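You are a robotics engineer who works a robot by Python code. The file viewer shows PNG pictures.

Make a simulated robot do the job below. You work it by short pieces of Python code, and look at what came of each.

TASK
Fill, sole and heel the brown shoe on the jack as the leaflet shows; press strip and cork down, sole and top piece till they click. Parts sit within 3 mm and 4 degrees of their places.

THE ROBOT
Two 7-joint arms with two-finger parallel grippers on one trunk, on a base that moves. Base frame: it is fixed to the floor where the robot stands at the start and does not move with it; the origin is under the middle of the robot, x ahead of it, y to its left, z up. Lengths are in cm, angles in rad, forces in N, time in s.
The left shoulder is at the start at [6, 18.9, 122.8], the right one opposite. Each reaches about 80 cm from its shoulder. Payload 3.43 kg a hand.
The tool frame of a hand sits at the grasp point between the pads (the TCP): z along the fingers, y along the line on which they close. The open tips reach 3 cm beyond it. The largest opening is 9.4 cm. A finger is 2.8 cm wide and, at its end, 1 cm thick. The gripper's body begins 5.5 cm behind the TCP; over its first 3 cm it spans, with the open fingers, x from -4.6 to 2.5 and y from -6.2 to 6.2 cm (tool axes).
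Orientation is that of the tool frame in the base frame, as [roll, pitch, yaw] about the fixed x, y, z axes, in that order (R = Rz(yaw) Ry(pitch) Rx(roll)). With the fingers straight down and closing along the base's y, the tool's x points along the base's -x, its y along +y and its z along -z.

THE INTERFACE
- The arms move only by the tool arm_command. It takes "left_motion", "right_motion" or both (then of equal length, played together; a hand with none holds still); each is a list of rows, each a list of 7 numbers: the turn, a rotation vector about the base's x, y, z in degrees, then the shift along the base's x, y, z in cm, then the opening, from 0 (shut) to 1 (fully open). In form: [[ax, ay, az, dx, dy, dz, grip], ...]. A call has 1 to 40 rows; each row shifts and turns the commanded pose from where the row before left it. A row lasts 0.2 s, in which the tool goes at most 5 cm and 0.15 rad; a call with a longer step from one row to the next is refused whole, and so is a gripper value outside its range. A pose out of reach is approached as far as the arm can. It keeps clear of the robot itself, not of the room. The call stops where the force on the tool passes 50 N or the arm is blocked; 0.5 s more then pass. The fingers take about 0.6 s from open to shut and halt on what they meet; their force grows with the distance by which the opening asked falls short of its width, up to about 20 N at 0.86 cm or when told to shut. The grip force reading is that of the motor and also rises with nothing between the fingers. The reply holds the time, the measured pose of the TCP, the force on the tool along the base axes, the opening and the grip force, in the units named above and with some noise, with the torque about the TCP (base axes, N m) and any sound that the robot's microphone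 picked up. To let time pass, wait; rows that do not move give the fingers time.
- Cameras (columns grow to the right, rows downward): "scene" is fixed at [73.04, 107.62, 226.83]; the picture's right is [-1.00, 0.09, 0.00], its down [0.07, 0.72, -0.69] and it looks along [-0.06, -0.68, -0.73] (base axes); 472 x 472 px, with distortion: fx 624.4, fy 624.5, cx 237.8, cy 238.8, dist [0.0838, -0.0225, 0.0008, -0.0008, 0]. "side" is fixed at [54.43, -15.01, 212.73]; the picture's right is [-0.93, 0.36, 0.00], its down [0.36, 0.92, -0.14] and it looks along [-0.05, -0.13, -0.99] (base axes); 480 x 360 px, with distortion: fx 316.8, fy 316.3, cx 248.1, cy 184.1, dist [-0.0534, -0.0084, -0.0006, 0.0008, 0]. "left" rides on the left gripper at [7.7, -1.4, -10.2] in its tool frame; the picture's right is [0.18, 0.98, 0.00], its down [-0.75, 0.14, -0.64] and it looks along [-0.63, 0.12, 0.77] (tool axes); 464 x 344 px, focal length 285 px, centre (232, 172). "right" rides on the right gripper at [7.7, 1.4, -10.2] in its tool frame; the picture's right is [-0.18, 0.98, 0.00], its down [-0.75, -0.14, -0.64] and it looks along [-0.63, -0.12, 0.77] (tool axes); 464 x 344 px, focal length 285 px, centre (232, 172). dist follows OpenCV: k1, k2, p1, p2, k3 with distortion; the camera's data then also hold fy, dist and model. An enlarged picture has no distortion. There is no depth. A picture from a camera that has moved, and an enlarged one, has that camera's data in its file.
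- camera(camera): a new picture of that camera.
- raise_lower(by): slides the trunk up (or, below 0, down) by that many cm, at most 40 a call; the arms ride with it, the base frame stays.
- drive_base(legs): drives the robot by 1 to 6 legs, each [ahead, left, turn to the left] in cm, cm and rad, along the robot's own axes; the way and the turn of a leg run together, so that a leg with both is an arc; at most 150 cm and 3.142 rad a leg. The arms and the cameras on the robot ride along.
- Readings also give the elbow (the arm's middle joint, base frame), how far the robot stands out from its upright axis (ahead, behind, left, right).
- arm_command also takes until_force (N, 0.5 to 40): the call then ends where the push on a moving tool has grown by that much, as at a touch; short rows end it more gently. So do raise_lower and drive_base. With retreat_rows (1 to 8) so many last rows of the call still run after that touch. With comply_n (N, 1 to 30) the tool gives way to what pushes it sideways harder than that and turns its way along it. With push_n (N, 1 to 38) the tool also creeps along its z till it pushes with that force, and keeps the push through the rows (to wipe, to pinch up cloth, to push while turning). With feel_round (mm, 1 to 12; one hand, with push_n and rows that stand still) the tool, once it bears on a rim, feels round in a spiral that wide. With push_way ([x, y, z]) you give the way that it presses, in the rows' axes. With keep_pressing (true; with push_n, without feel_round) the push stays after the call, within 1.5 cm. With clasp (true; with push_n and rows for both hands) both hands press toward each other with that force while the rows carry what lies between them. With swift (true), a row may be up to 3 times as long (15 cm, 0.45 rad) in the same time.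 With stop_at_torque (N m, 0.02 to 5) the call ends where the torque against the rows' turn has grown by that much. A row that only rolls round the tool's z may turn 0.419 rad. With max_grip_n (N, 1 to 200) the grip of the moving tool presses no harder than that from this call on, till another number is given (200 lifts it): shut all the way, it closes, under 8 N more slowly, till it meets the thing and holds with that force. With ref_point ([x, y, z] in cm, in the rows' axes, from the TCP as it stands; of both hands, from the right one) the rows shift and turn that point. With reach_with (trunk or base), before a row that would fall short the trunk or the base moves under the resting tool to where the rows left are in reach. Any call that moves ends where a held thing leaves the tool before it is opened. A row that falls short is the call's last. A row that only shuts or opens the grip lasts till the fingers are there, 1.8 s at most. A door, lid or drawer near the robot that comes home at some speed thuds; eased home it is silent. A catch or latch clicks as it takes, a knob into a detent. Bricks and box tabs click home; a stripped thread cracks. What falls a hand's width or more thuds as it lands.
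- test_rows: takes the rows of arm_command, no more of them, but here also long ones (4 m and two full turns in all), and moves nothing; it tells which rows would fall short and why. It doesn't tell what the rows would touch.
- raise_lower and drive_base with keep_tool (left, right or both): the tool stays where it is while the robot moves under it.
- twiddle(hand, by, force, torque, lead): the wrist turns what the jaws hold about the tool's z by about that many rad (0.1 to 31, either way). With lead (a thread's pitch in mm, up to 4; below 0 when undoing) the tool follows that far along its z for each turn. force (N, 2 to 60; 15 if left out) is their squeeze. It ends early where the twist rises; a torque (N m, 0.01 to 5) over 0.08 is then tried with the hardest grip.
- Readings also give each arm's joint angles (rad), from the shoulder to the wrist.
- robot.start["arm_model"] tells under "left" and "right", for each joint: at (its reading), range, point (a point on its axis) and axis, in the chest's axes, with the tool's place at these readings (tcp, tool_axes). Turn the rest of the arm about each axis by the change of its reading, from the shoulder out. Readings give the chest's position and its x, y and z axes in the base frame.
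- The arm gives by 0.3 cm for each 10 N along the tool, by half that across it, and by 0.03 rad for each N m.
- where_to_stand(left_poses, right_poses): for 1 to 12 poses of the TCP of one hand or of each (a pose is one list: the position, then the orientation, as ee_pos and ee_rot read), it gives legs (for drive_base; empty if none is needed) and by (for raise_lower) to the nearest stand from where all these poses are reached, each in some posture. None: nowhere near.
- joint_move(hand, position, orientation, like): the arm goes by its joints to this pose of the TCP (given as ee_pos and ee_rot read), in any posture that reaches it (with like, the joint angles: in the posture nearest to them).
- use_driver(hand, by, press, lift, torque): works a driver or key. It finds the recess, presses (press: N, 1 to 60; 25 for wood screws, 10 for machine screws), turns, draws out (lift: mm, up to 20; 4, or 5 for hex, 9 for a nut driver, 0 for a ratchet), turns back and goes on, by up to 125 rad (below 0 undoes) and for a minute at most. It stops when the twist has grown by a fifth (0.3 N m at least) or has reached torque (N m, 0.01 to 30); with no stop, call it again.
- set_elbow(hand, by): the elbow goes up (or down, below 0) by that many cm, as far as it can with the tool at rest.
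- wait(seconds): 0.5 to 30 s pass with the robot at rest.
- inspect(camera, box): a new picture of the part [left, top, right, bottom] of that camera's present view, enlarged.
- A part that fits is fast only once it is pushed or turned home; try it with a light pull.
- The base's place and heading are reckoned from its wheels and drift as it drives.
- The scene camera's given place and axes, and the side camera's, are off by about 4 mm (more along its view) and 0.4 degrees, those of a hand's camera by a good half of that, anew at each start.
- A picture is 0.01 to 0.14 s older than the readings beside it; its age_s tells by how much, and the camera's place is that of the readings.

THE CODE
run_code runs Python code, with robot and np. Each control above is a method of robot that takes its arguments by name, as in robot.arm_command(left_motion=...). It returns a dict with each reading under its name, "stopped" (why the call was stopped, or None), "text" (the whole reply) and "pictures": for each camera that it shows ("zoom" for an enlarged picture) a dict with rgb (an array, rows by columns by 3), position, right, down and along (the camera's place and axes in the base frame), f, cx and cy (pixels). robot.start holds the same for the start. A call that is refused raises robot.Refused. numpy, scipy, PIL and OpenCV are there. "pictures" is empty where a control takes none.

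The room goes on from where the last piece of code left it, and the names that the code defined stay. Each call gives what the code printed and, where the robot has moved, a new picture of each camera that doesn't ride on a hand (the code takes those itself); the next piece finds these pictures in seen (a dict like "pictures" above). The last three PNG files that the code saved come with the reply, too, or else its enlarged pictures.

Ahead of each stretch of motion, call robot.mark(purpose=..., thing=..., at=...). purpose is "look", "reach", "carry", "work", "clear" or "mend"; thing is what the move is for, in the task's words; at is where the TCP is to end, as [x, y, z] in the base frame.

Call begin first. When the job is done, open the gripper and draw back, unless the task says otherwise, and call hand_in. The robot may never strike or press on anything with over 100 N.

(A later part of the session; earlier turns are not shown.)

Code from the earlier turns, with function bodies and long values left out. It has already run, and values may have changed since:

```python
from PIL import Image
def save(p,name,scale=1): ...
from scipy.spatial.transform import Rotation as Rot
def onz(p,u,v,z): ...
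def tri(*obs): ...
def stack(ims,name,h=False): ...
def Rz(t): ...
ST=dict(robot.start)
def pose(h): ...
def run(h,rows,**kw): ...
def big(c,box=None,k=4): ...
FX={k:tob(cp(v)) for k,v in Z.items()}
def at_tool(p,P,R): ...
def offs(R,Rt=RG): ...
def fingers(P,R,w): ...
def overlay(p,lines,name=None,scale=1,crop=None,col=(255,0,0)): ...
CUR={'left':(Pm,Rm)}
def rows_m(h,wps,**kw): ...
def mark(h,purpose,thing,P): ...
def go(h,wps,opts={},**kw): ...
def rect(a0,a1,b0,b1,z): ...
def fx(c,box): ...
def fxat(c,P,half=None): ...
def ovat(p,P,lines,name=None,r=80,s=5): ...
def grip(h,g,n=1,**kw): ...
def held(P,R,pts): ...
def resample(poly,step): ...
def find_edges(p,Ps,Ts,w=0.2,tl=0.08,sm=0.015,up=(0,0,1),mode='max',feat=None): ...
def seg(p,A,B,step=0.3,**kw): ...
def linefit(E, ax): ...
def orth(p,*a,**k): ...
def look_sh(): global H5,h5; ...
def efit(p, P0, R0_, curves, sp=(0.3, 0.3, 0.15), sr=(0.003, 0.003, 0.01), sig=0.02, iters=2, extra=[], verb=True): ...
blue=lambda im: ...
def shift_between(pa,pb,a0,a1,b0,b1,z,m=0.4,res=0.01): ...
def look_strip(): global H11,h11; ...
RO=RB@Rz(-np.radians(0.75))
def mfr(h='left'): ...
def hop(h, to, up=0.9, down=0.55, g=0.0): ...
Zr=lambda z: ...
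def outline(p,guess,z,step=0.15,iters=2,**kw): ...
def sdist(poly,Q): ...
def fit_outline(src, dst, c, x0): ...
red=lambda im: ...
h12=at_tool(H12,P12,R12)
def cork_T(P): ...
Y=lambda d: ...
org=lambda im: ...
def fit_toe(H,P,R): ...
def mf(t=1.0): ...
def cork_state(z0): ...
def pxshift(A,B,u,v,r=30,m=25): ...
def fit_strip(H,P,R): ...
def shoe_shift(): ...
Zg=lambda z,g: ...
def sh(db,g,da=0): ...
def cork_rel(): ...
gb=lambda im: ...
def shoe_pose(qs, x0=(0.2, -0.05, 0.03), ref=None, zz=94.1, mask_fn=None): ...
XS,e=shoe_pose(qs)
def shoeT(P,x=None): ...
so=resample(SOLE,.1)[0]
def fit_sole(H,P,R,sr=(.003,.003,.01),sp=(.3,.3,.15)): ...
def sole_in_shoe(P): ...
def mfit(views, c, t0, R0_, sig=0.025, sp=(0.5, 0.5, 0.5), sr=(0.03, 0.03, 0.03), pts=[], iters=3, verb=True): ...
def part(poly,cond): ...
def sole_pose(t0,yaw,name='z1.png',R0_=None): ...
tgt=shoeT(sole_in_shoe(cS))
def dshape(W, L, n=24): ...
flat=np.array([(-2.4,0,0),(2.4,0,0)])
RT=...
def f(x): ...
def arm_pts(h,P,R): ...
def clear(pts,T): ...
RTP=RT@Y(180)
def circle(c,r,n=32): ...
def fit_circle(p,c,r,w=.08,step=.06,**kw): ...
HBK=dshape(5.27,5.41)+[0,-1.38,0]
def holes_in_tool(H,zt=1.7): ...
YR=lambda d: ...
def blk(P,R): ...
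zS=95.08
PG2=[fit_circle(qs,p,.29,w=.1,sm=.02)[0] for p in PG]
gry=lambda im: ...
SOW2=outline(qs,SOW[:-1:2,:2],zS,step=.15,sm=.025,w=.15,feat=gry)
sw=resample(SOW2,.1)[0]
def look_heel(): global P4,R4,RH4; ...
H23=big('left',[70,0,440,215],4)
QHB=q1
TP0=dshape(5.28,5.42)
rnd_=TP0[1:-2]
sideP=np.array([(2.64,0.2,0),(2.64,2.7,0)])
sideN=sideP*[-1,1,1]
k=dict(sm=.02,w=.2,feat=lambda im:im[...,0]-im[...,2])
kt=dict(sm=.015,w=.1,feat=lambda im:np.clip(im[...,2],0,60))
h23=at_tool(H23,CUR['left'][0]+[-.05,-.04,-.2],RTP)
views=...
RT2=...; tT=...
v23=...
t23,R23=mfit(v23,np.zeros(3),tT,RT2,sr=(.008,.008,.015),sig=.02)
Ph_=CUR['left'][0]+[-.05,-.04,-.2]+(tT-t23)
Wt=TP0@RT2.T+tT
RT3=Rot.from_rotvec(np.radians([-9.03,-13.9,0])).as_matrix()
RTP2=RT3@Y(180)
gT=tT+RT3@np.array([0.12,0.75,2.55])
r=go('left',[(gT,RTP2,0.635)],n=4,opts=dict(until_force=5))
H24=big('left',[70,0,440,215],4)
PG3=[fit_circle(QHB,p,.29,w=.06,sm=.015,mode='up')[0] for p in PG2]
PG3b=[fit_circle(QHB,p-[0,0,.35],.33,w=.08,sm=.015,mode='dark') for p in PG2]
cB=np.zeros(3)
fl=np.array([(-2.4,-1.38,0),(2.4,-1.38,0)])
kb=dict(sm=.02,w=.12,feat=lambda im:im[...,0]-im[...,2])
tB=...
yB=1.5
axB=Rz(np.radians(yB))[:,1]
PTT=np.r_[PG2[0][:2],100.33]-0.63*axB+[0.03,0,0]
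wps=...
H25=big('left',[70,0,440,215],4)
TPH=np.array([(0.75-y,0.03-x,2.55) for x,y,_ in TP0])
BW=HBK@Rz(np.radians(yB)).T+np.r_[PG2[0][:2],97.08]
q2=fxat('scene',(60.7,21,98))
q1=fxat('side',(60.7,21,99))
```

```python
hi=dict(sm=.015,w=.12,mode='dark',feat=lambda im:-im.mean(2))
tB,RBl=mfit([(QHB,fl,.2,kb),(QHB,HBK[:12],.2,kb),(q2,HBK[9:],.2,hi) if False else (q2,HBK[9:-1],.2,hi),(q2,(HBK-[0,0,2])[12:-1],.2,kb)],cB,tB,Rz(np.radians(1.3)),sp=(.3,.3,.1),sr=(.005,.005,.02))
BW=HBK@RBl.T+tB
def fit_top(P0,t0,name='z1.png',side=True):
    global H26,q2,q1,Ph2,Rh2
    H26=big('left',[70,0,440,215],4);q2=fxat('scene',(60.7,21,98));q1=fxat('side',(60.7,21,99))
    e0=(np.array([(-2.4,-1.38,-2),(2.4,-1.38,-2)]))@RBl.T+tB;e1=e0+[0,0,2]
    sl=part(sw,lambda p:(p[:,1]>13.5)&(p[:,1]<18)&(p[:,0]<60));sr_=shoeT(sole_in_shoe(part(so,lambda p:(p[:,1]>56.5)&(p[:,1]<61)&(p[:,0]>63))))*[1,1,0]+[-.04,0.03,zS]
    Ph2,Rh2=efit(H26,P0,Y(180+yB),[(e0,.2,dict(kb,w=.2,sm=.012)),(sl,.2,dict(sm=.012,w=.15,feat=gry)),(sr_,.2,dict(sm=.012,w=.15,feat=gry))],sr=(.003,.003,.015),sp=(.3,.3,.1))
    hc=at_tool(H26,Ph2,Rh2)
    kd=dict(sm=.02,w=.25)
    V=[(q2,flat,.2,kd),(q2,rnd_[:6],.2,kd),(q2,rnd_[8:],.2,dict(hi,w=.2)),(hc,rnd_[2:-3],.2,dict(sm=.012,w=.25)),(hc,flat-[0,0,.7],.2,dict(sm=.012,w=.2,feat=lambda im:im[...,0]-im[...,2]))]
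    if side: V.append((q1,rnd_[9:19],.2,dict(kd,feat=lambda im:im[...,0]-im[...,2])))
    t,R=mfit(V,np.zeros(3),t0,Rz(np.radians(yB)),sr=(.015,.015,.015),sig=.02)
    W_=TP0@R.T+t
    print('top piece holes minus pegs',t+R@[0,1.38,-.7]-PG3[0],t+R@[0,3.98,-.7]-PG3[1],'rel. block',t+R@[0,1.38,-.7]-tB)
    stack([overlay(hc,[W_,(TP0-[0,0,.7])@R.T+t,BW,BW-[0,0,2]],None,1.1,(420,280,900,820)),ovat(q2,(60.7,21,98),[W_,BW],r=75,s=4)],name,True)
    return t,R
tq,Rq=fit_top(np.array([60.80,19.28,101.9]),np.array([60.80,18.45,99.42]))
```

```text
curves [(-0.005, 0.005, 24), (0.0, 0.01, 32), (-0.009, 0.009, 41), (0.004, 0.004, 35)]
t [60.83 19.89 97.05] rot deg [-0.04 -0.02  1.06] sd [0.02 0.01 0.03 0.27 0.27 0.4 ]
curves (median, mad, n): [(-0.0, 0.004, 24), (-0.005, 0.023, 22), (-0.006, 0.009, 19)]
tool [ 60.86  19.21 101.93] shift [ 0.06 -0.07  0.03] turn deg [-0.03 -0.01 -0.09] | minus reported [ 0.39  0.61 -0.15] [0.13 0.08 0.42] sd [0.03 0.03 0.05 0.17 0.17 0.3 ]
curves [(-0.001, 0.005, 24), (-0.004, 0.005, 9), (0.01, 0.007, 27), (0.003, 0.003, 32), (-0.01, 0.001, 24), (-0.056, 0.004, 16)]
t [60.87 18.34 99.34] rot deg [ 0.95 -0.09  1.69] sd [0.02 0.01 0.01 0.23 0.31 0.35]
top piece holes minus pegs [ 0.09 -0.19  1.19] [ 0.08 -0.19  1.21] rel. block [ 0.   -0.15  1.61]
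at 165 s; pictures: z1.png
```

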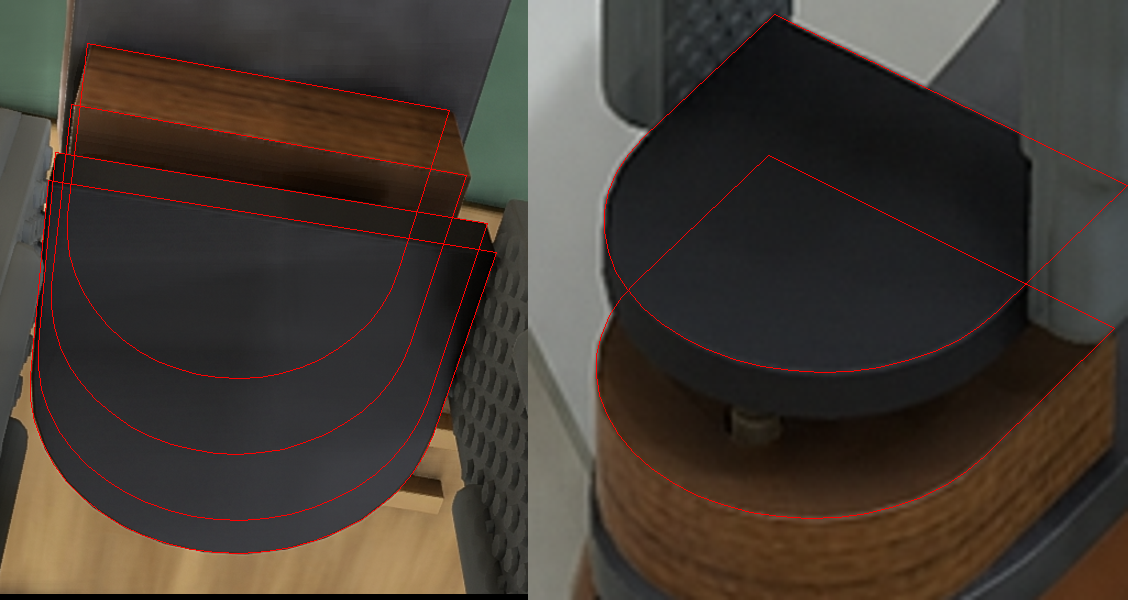

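```python
CUR['left']=(Ph2,Y(180+yB))
Rn=Rot.from_rotvec(np.radians([-0.6,0,0])).as_matrix()@Y(180+yB)
go('left',[(Ph2+[-0.05,0.17,-1.0],Rn,0)],n=3)
tq,Rq=fit_top(CUR['left'][0],tq+[-.05,.17,-1.0])
```

```text
t 166.1 stopped None left P [ 57.31 -26.67 100.98] bench [ 60.36  18.77 100.98] rot [-3.135, -0.009, -2.291] F [0.5, 0.1, -0.5] T [0.01, -0.01, -0.02] w 5.26 gf 12.2
  > left joints allow a turn about the tool's z of: [4.712, -1.396]
  model by readings [ 60.91  19.28 100.76] aim [ 60.81  19.38 100.93]
curves (median, mad, n): [(0.0, 0.005, 24), (0.01, 0.01, 22), (0.001, 0.009, 19)]
tool [ 60.82  19.3  100.88] shift [ 0.01 -0.09 -0.06] turn deg [-0.02 -0.02  0.02] | minus reported [ 0.4   0.58 -0.11] [0.48 0.23 0.63] sd [0.03 0.03 0.05 0.17 0.17 0.31]
curves [(-0.007, 0.003, 24), (-0.009, 0.005, 9), (-0.001, 0.006, 27), (-0.007, 0.009, 32), (-0.022, 0.004, 24), (-0.053, 0.012, 16)]
t [60.83 18.47 98.21] rot deg [ 1.02 -0.37  1.41] sd [0.02 0.01 0.01 0.23 0.32 0.38]
top piece holes minus pegs [ 0.06 -0.06  0.07] [ 0.06 -0.06  0.09] rel. block [-0.03 -0.02  0.49]
at 166 s; pictures: scene, side, z1.png
```

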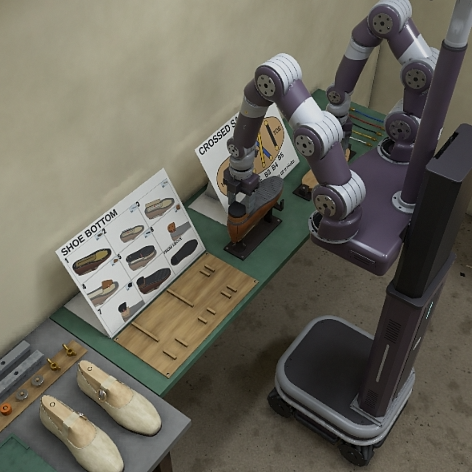

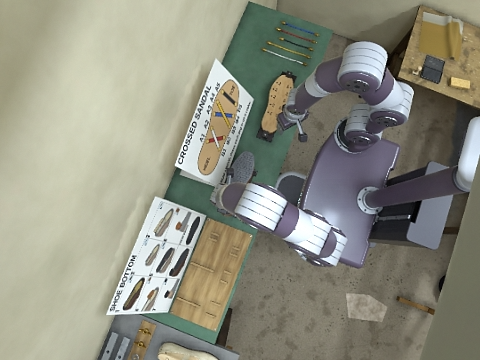

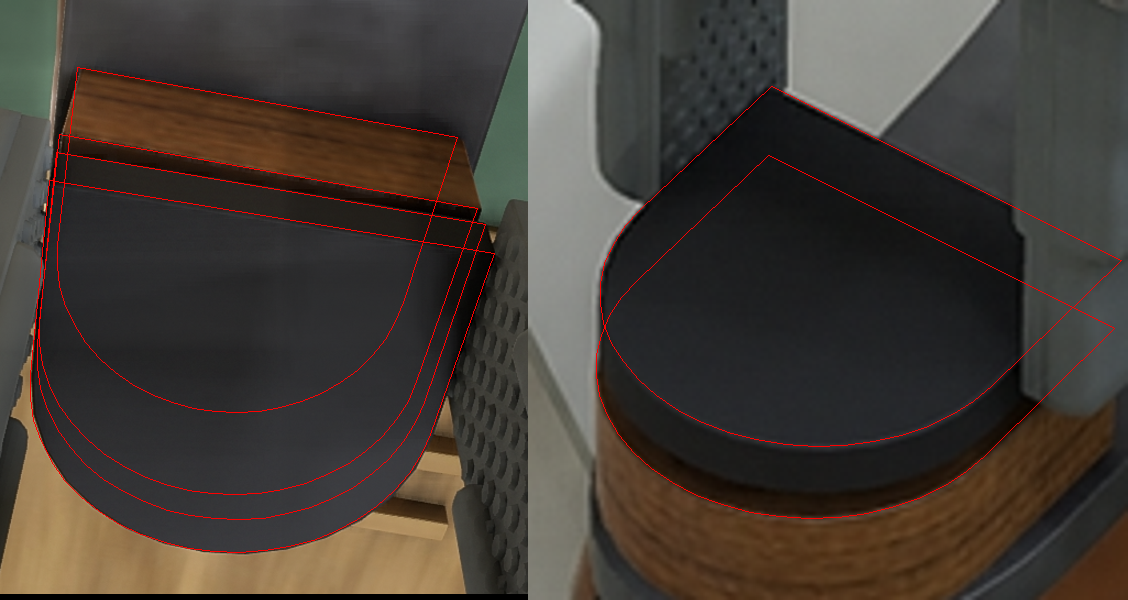

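```python
d=RO@np.array([-0.02,0.03,-0.1])
r=run('left',[[0,0,0,*map(float,d),0]]+[Zr(-.12)]*6,until_force=5);print(mfr())
dz=mfr()[2]-100.77
tq,Rq=fit_top(Ph2+[-.02,.03,dz],tq+[-.02,.03,dz])
```

```text
t 168.1 stopped stopped in row 7 (left hand): the force on the tool changed by as much as was asked; the commanded pose now lies on the row's line, as far along as the tool got left P [ 57.22 -26.62 100.62] bench [ 60.26  18.74 100.62] rot [3.14, -0.011, -2.291] F [-1.4, -0.9, 0.7] T [0.01, 0.13, 0.01] w 5.26 gf 12.5
  > left joints allow a turn about the tool's z of: [4.538, -1.396]
  > heard: snap
  > stopped in row 7 (left hand): the force on the tool changed by as much as was asked; the commanded pose now lies on the row's line, as far along as the tool got
[ 60.71  19.39 100.41]
curves (median, mad, n): [(0.0, 0.005, 24), (0.015, 0.01, 22), (-0.001, 0.01, 19)]
tool [ 60.8  19.3 100.5] shift [-0.01 -0.03 -0.01] turn deg [-0.03 -0.01 -0.19] | minus reported [ 0.38  0.64 -0.06] [ 0.65 -0.22  0.2 ] sd [0.03 0.03 0.05 0.17 0.17 0.31]
curves [(-0.009, 0.009, 24), (-0.009, 0.004, 9), (-0.011, 0.01, 27), (-0.022, 0.014, 32), (-0.029, 0.005, 24), (-0.049, 0.018, 16)]
t [60.81 18.49 97.78] rot deg [0.98 0.02 1.12] sd [0.02 0.01 0.02 0.25 0.33 0.4 ]
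top piece holes minus pegs [ 0.04 -0.04 -0.36] [ 0.06 -0.04 -0.34] rel. block [-0.05 -0.    0.06]
at 168 s; pictures: scene, side, z1.png
```

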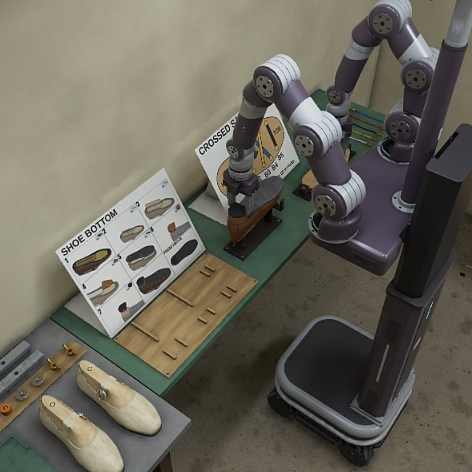

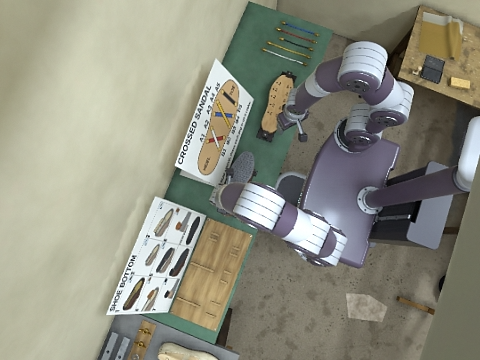

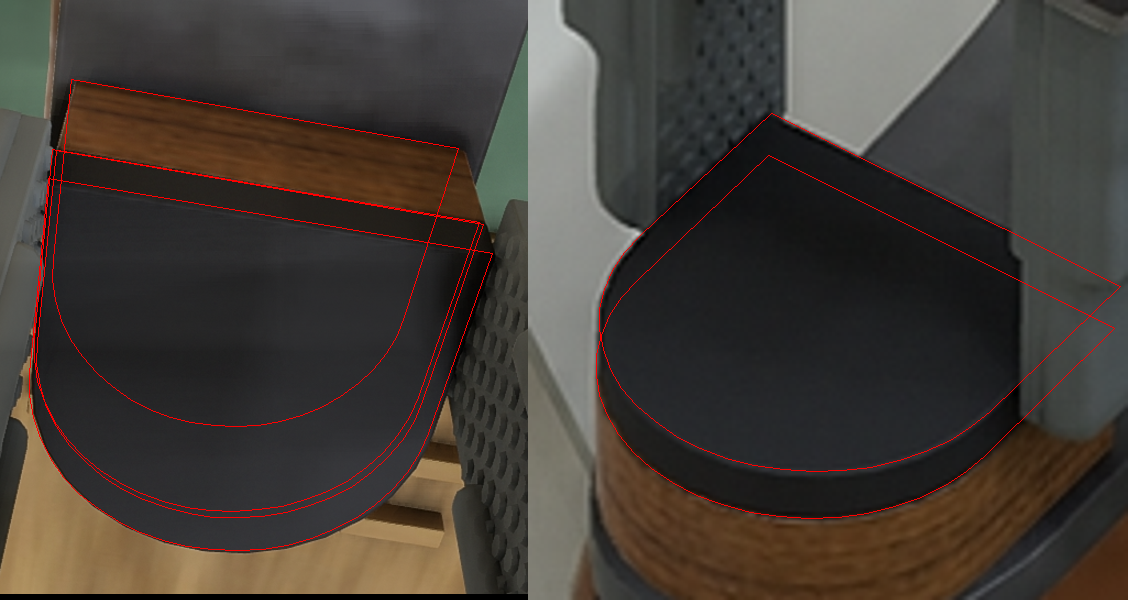

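```python
robot.mark(purpose='work',thing='press the top piece home',at=list(map(float,pose('left')[0])))
r=run('left',[Zr(-.25),Zr(-.25),Zr(0),Zr(0)]);print(r.get('left_mean force'))
CUR['left']=(np.array([60.80,19.30,100.0]),Y(180+yB))
mark('left','clear','top piece',(48,50,104))
run('left',[Zr(.45),Zg(0,.62),Zg(0,.68)])
CUR['left']=(np.array([60.80,19.30,100.45]),Y(180+yB))
go('left',[((60.80,19.30,104),Y(180+yB),0.7),((56,30,105.5),Y(180),0.85),((50,53,103),Y(175),1.0)],vmax=4)
qn=fx('scene',[213,165,298,250]);qs=fx('side',[196,146,286,222])
save(qn,'z1.png',2);orth(qs,55,67,-3,26,95.1,0.025).save('z2.png')
```

```text
t 168.9 stopped None left P [ 57.23 -26.63 100.59] bench [ 60.28  18.74 100.59] rot [-3.136, -0.01, -2.291] F [1.2, -0.6, 11.9] T [0.06, 0.06, -0.01] w 5.26 gf 12.2
  > left joints allow a turn about the tool's z of: [4.538, -1.396]
[0.51, -0.26, 12.48]
t 169.8 stopped None left P [ 57.27 -26.51 100.53] bench [ 60.22  18.86 100.53] rot [-3.138, -0.01, -2.291] F [-0.2, 0.3, 0.4] T [0.02, 0.03, 0.0] w 6.35 gf 0.0
  > left joints allow a turn about the tool's z of: [4.538, -1.396]
t 173.2 stopped None left P [ 72.35   5.47 103.15] bench [ 49.9   52.67 103.15] rot [-3.138, -0.013, -2.402] F [1.2, -1.0, -0.7] T [-0.01, 0.01, 0.0] w 9.32 gf 0.1
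  > left joints allow a turn about the tool's z of: [3.491, -2.443]
  model by readings [ 50.03  52.98 103.07] aim [ 50  53 103]
at 173 s; pictures: scene, side, z1.png, z2.png
```

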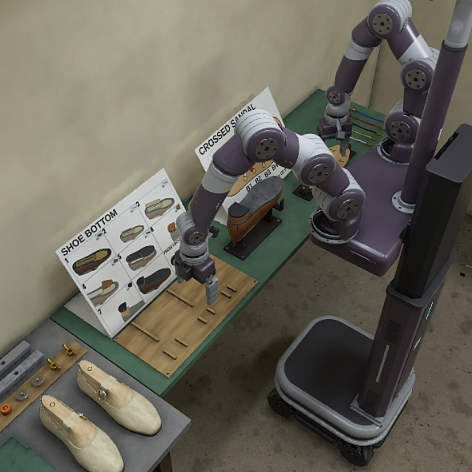

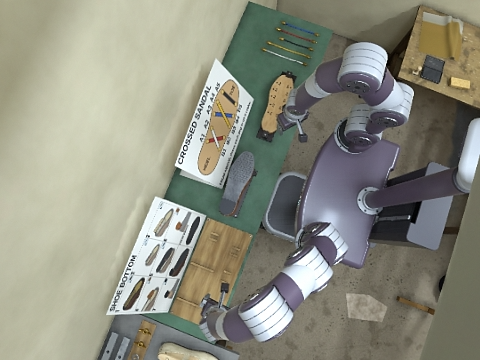

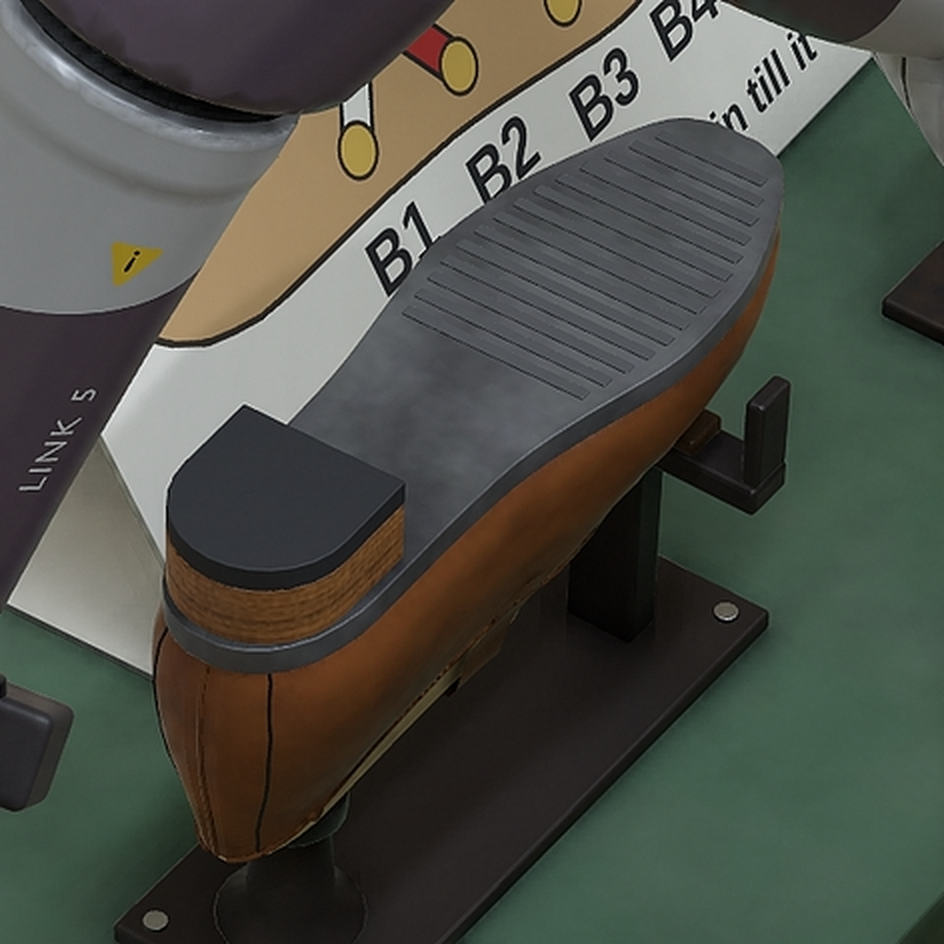

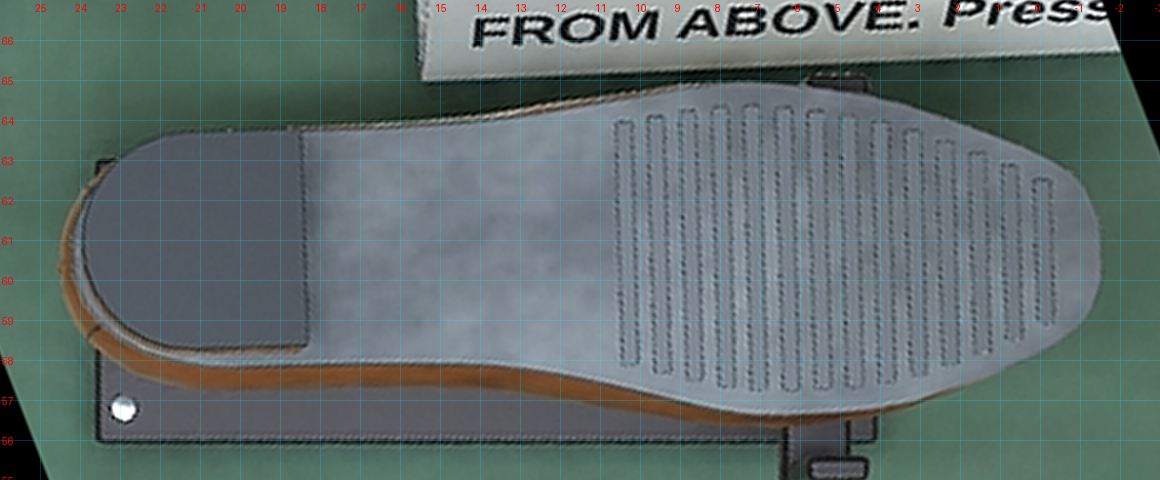

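```python
q2=fxat('scene',(60.7,21,97));q1=fxat('side',(60.7,21,97));kd=dict(sm=.02,w=.15)
t,R=mfit([(q2,flat,.2,kd),(q2,TP0[:7],.2,kd),(q1,flat,.2,kd),(q1,TP0[8:-1],.2,dict(kd,feat=lambda im:im[...,0]-im[...,2]))],np.zeros(3),tq,Rz(np.radians(1.4)),sr=(.015,.015,.02))
print('top piece vs pegs',t+R@[0,1.38,0]-PG3[0])
tS,RS,qn,qs=sole_pose(np.r_[tgt[:2],95.1],1.7,'z2.png');print('sole vs its place',tS[:2]-tgt[:2],np.degrees(Rot.from_matrix(RS).as_rotvec()[2]-XS[2]))
ql=fx('side',[245,20,325,80]);stack([Image.fromarray(FX['s_heel']['rgb']),Image.fromarray(ql['rgb'])],'z1.png',True)
```

```text
curves [(0.006, 0.006, 24), (-0.013, 0.004, 23), (-0.019, 0.005, 24), (-0.026, 0.01, 43)]
t [60.83 18.53 97.86] rot deg [ 0.55 -0.59  2.09] sd [0.02 0.01 0.02 0.73 0.54 0.39]
top piece vs pegs [ 0.04 -0.02  0.41]
curves [(0.007, 0.009, 51), (-0.001, 0.042, 29), (-0.0, 0.004, 34), (0.02, 0.017, 40), (-0.001, 0.011, 33), (0.004, 0.016, 41)]
t [60.85 16.53 95.09] rot deg [0.09 0.6  1.58] sd [0.02 0.02 0.03 0.09 0.26 0.07]
sole vs its place [-0.    0.08] -0.12442041921136826
at 173 s; pictures: z2.png, z1.png
```

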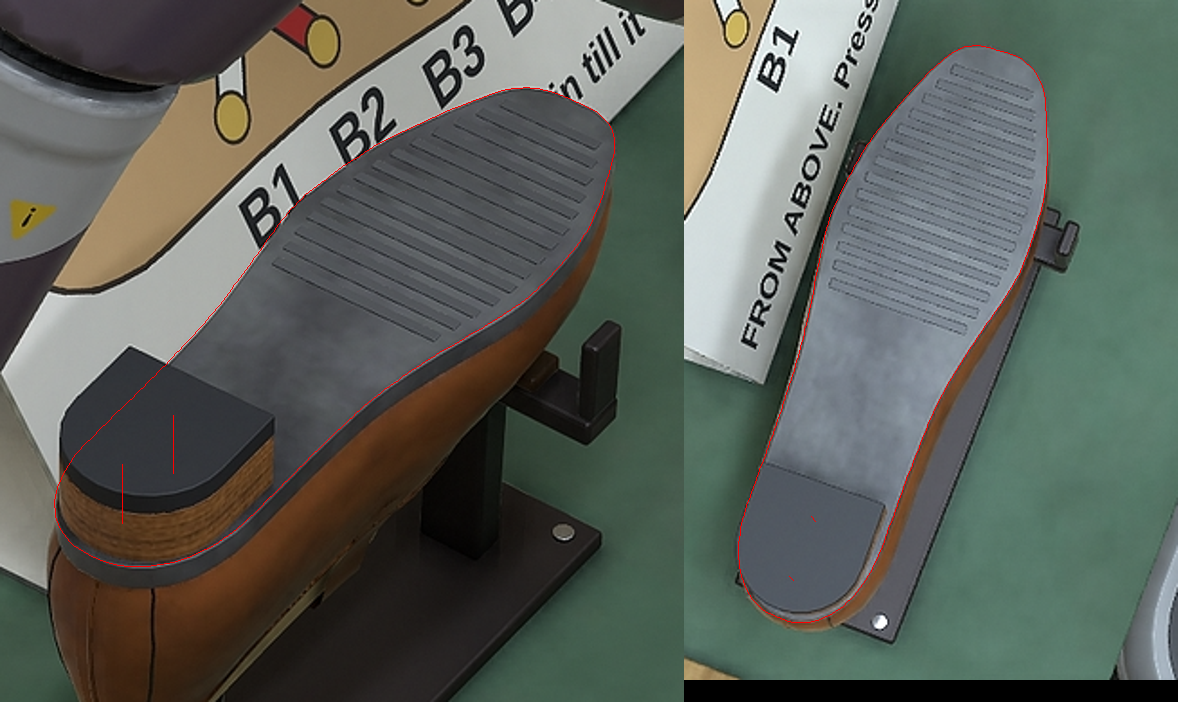

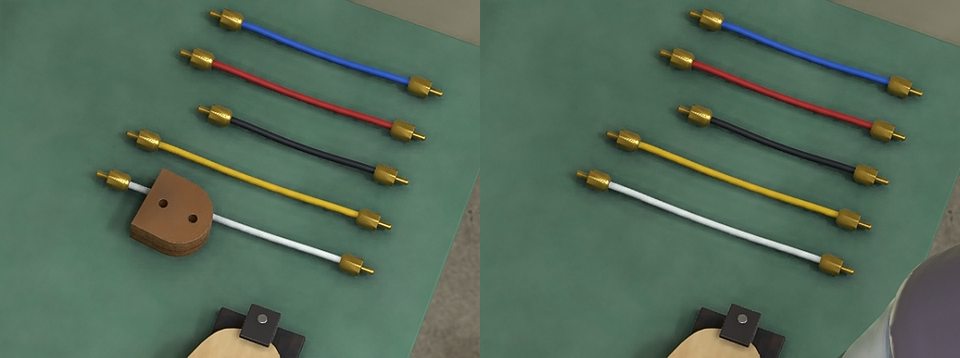

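Request:
hand_in()

```text
Handed in.
```

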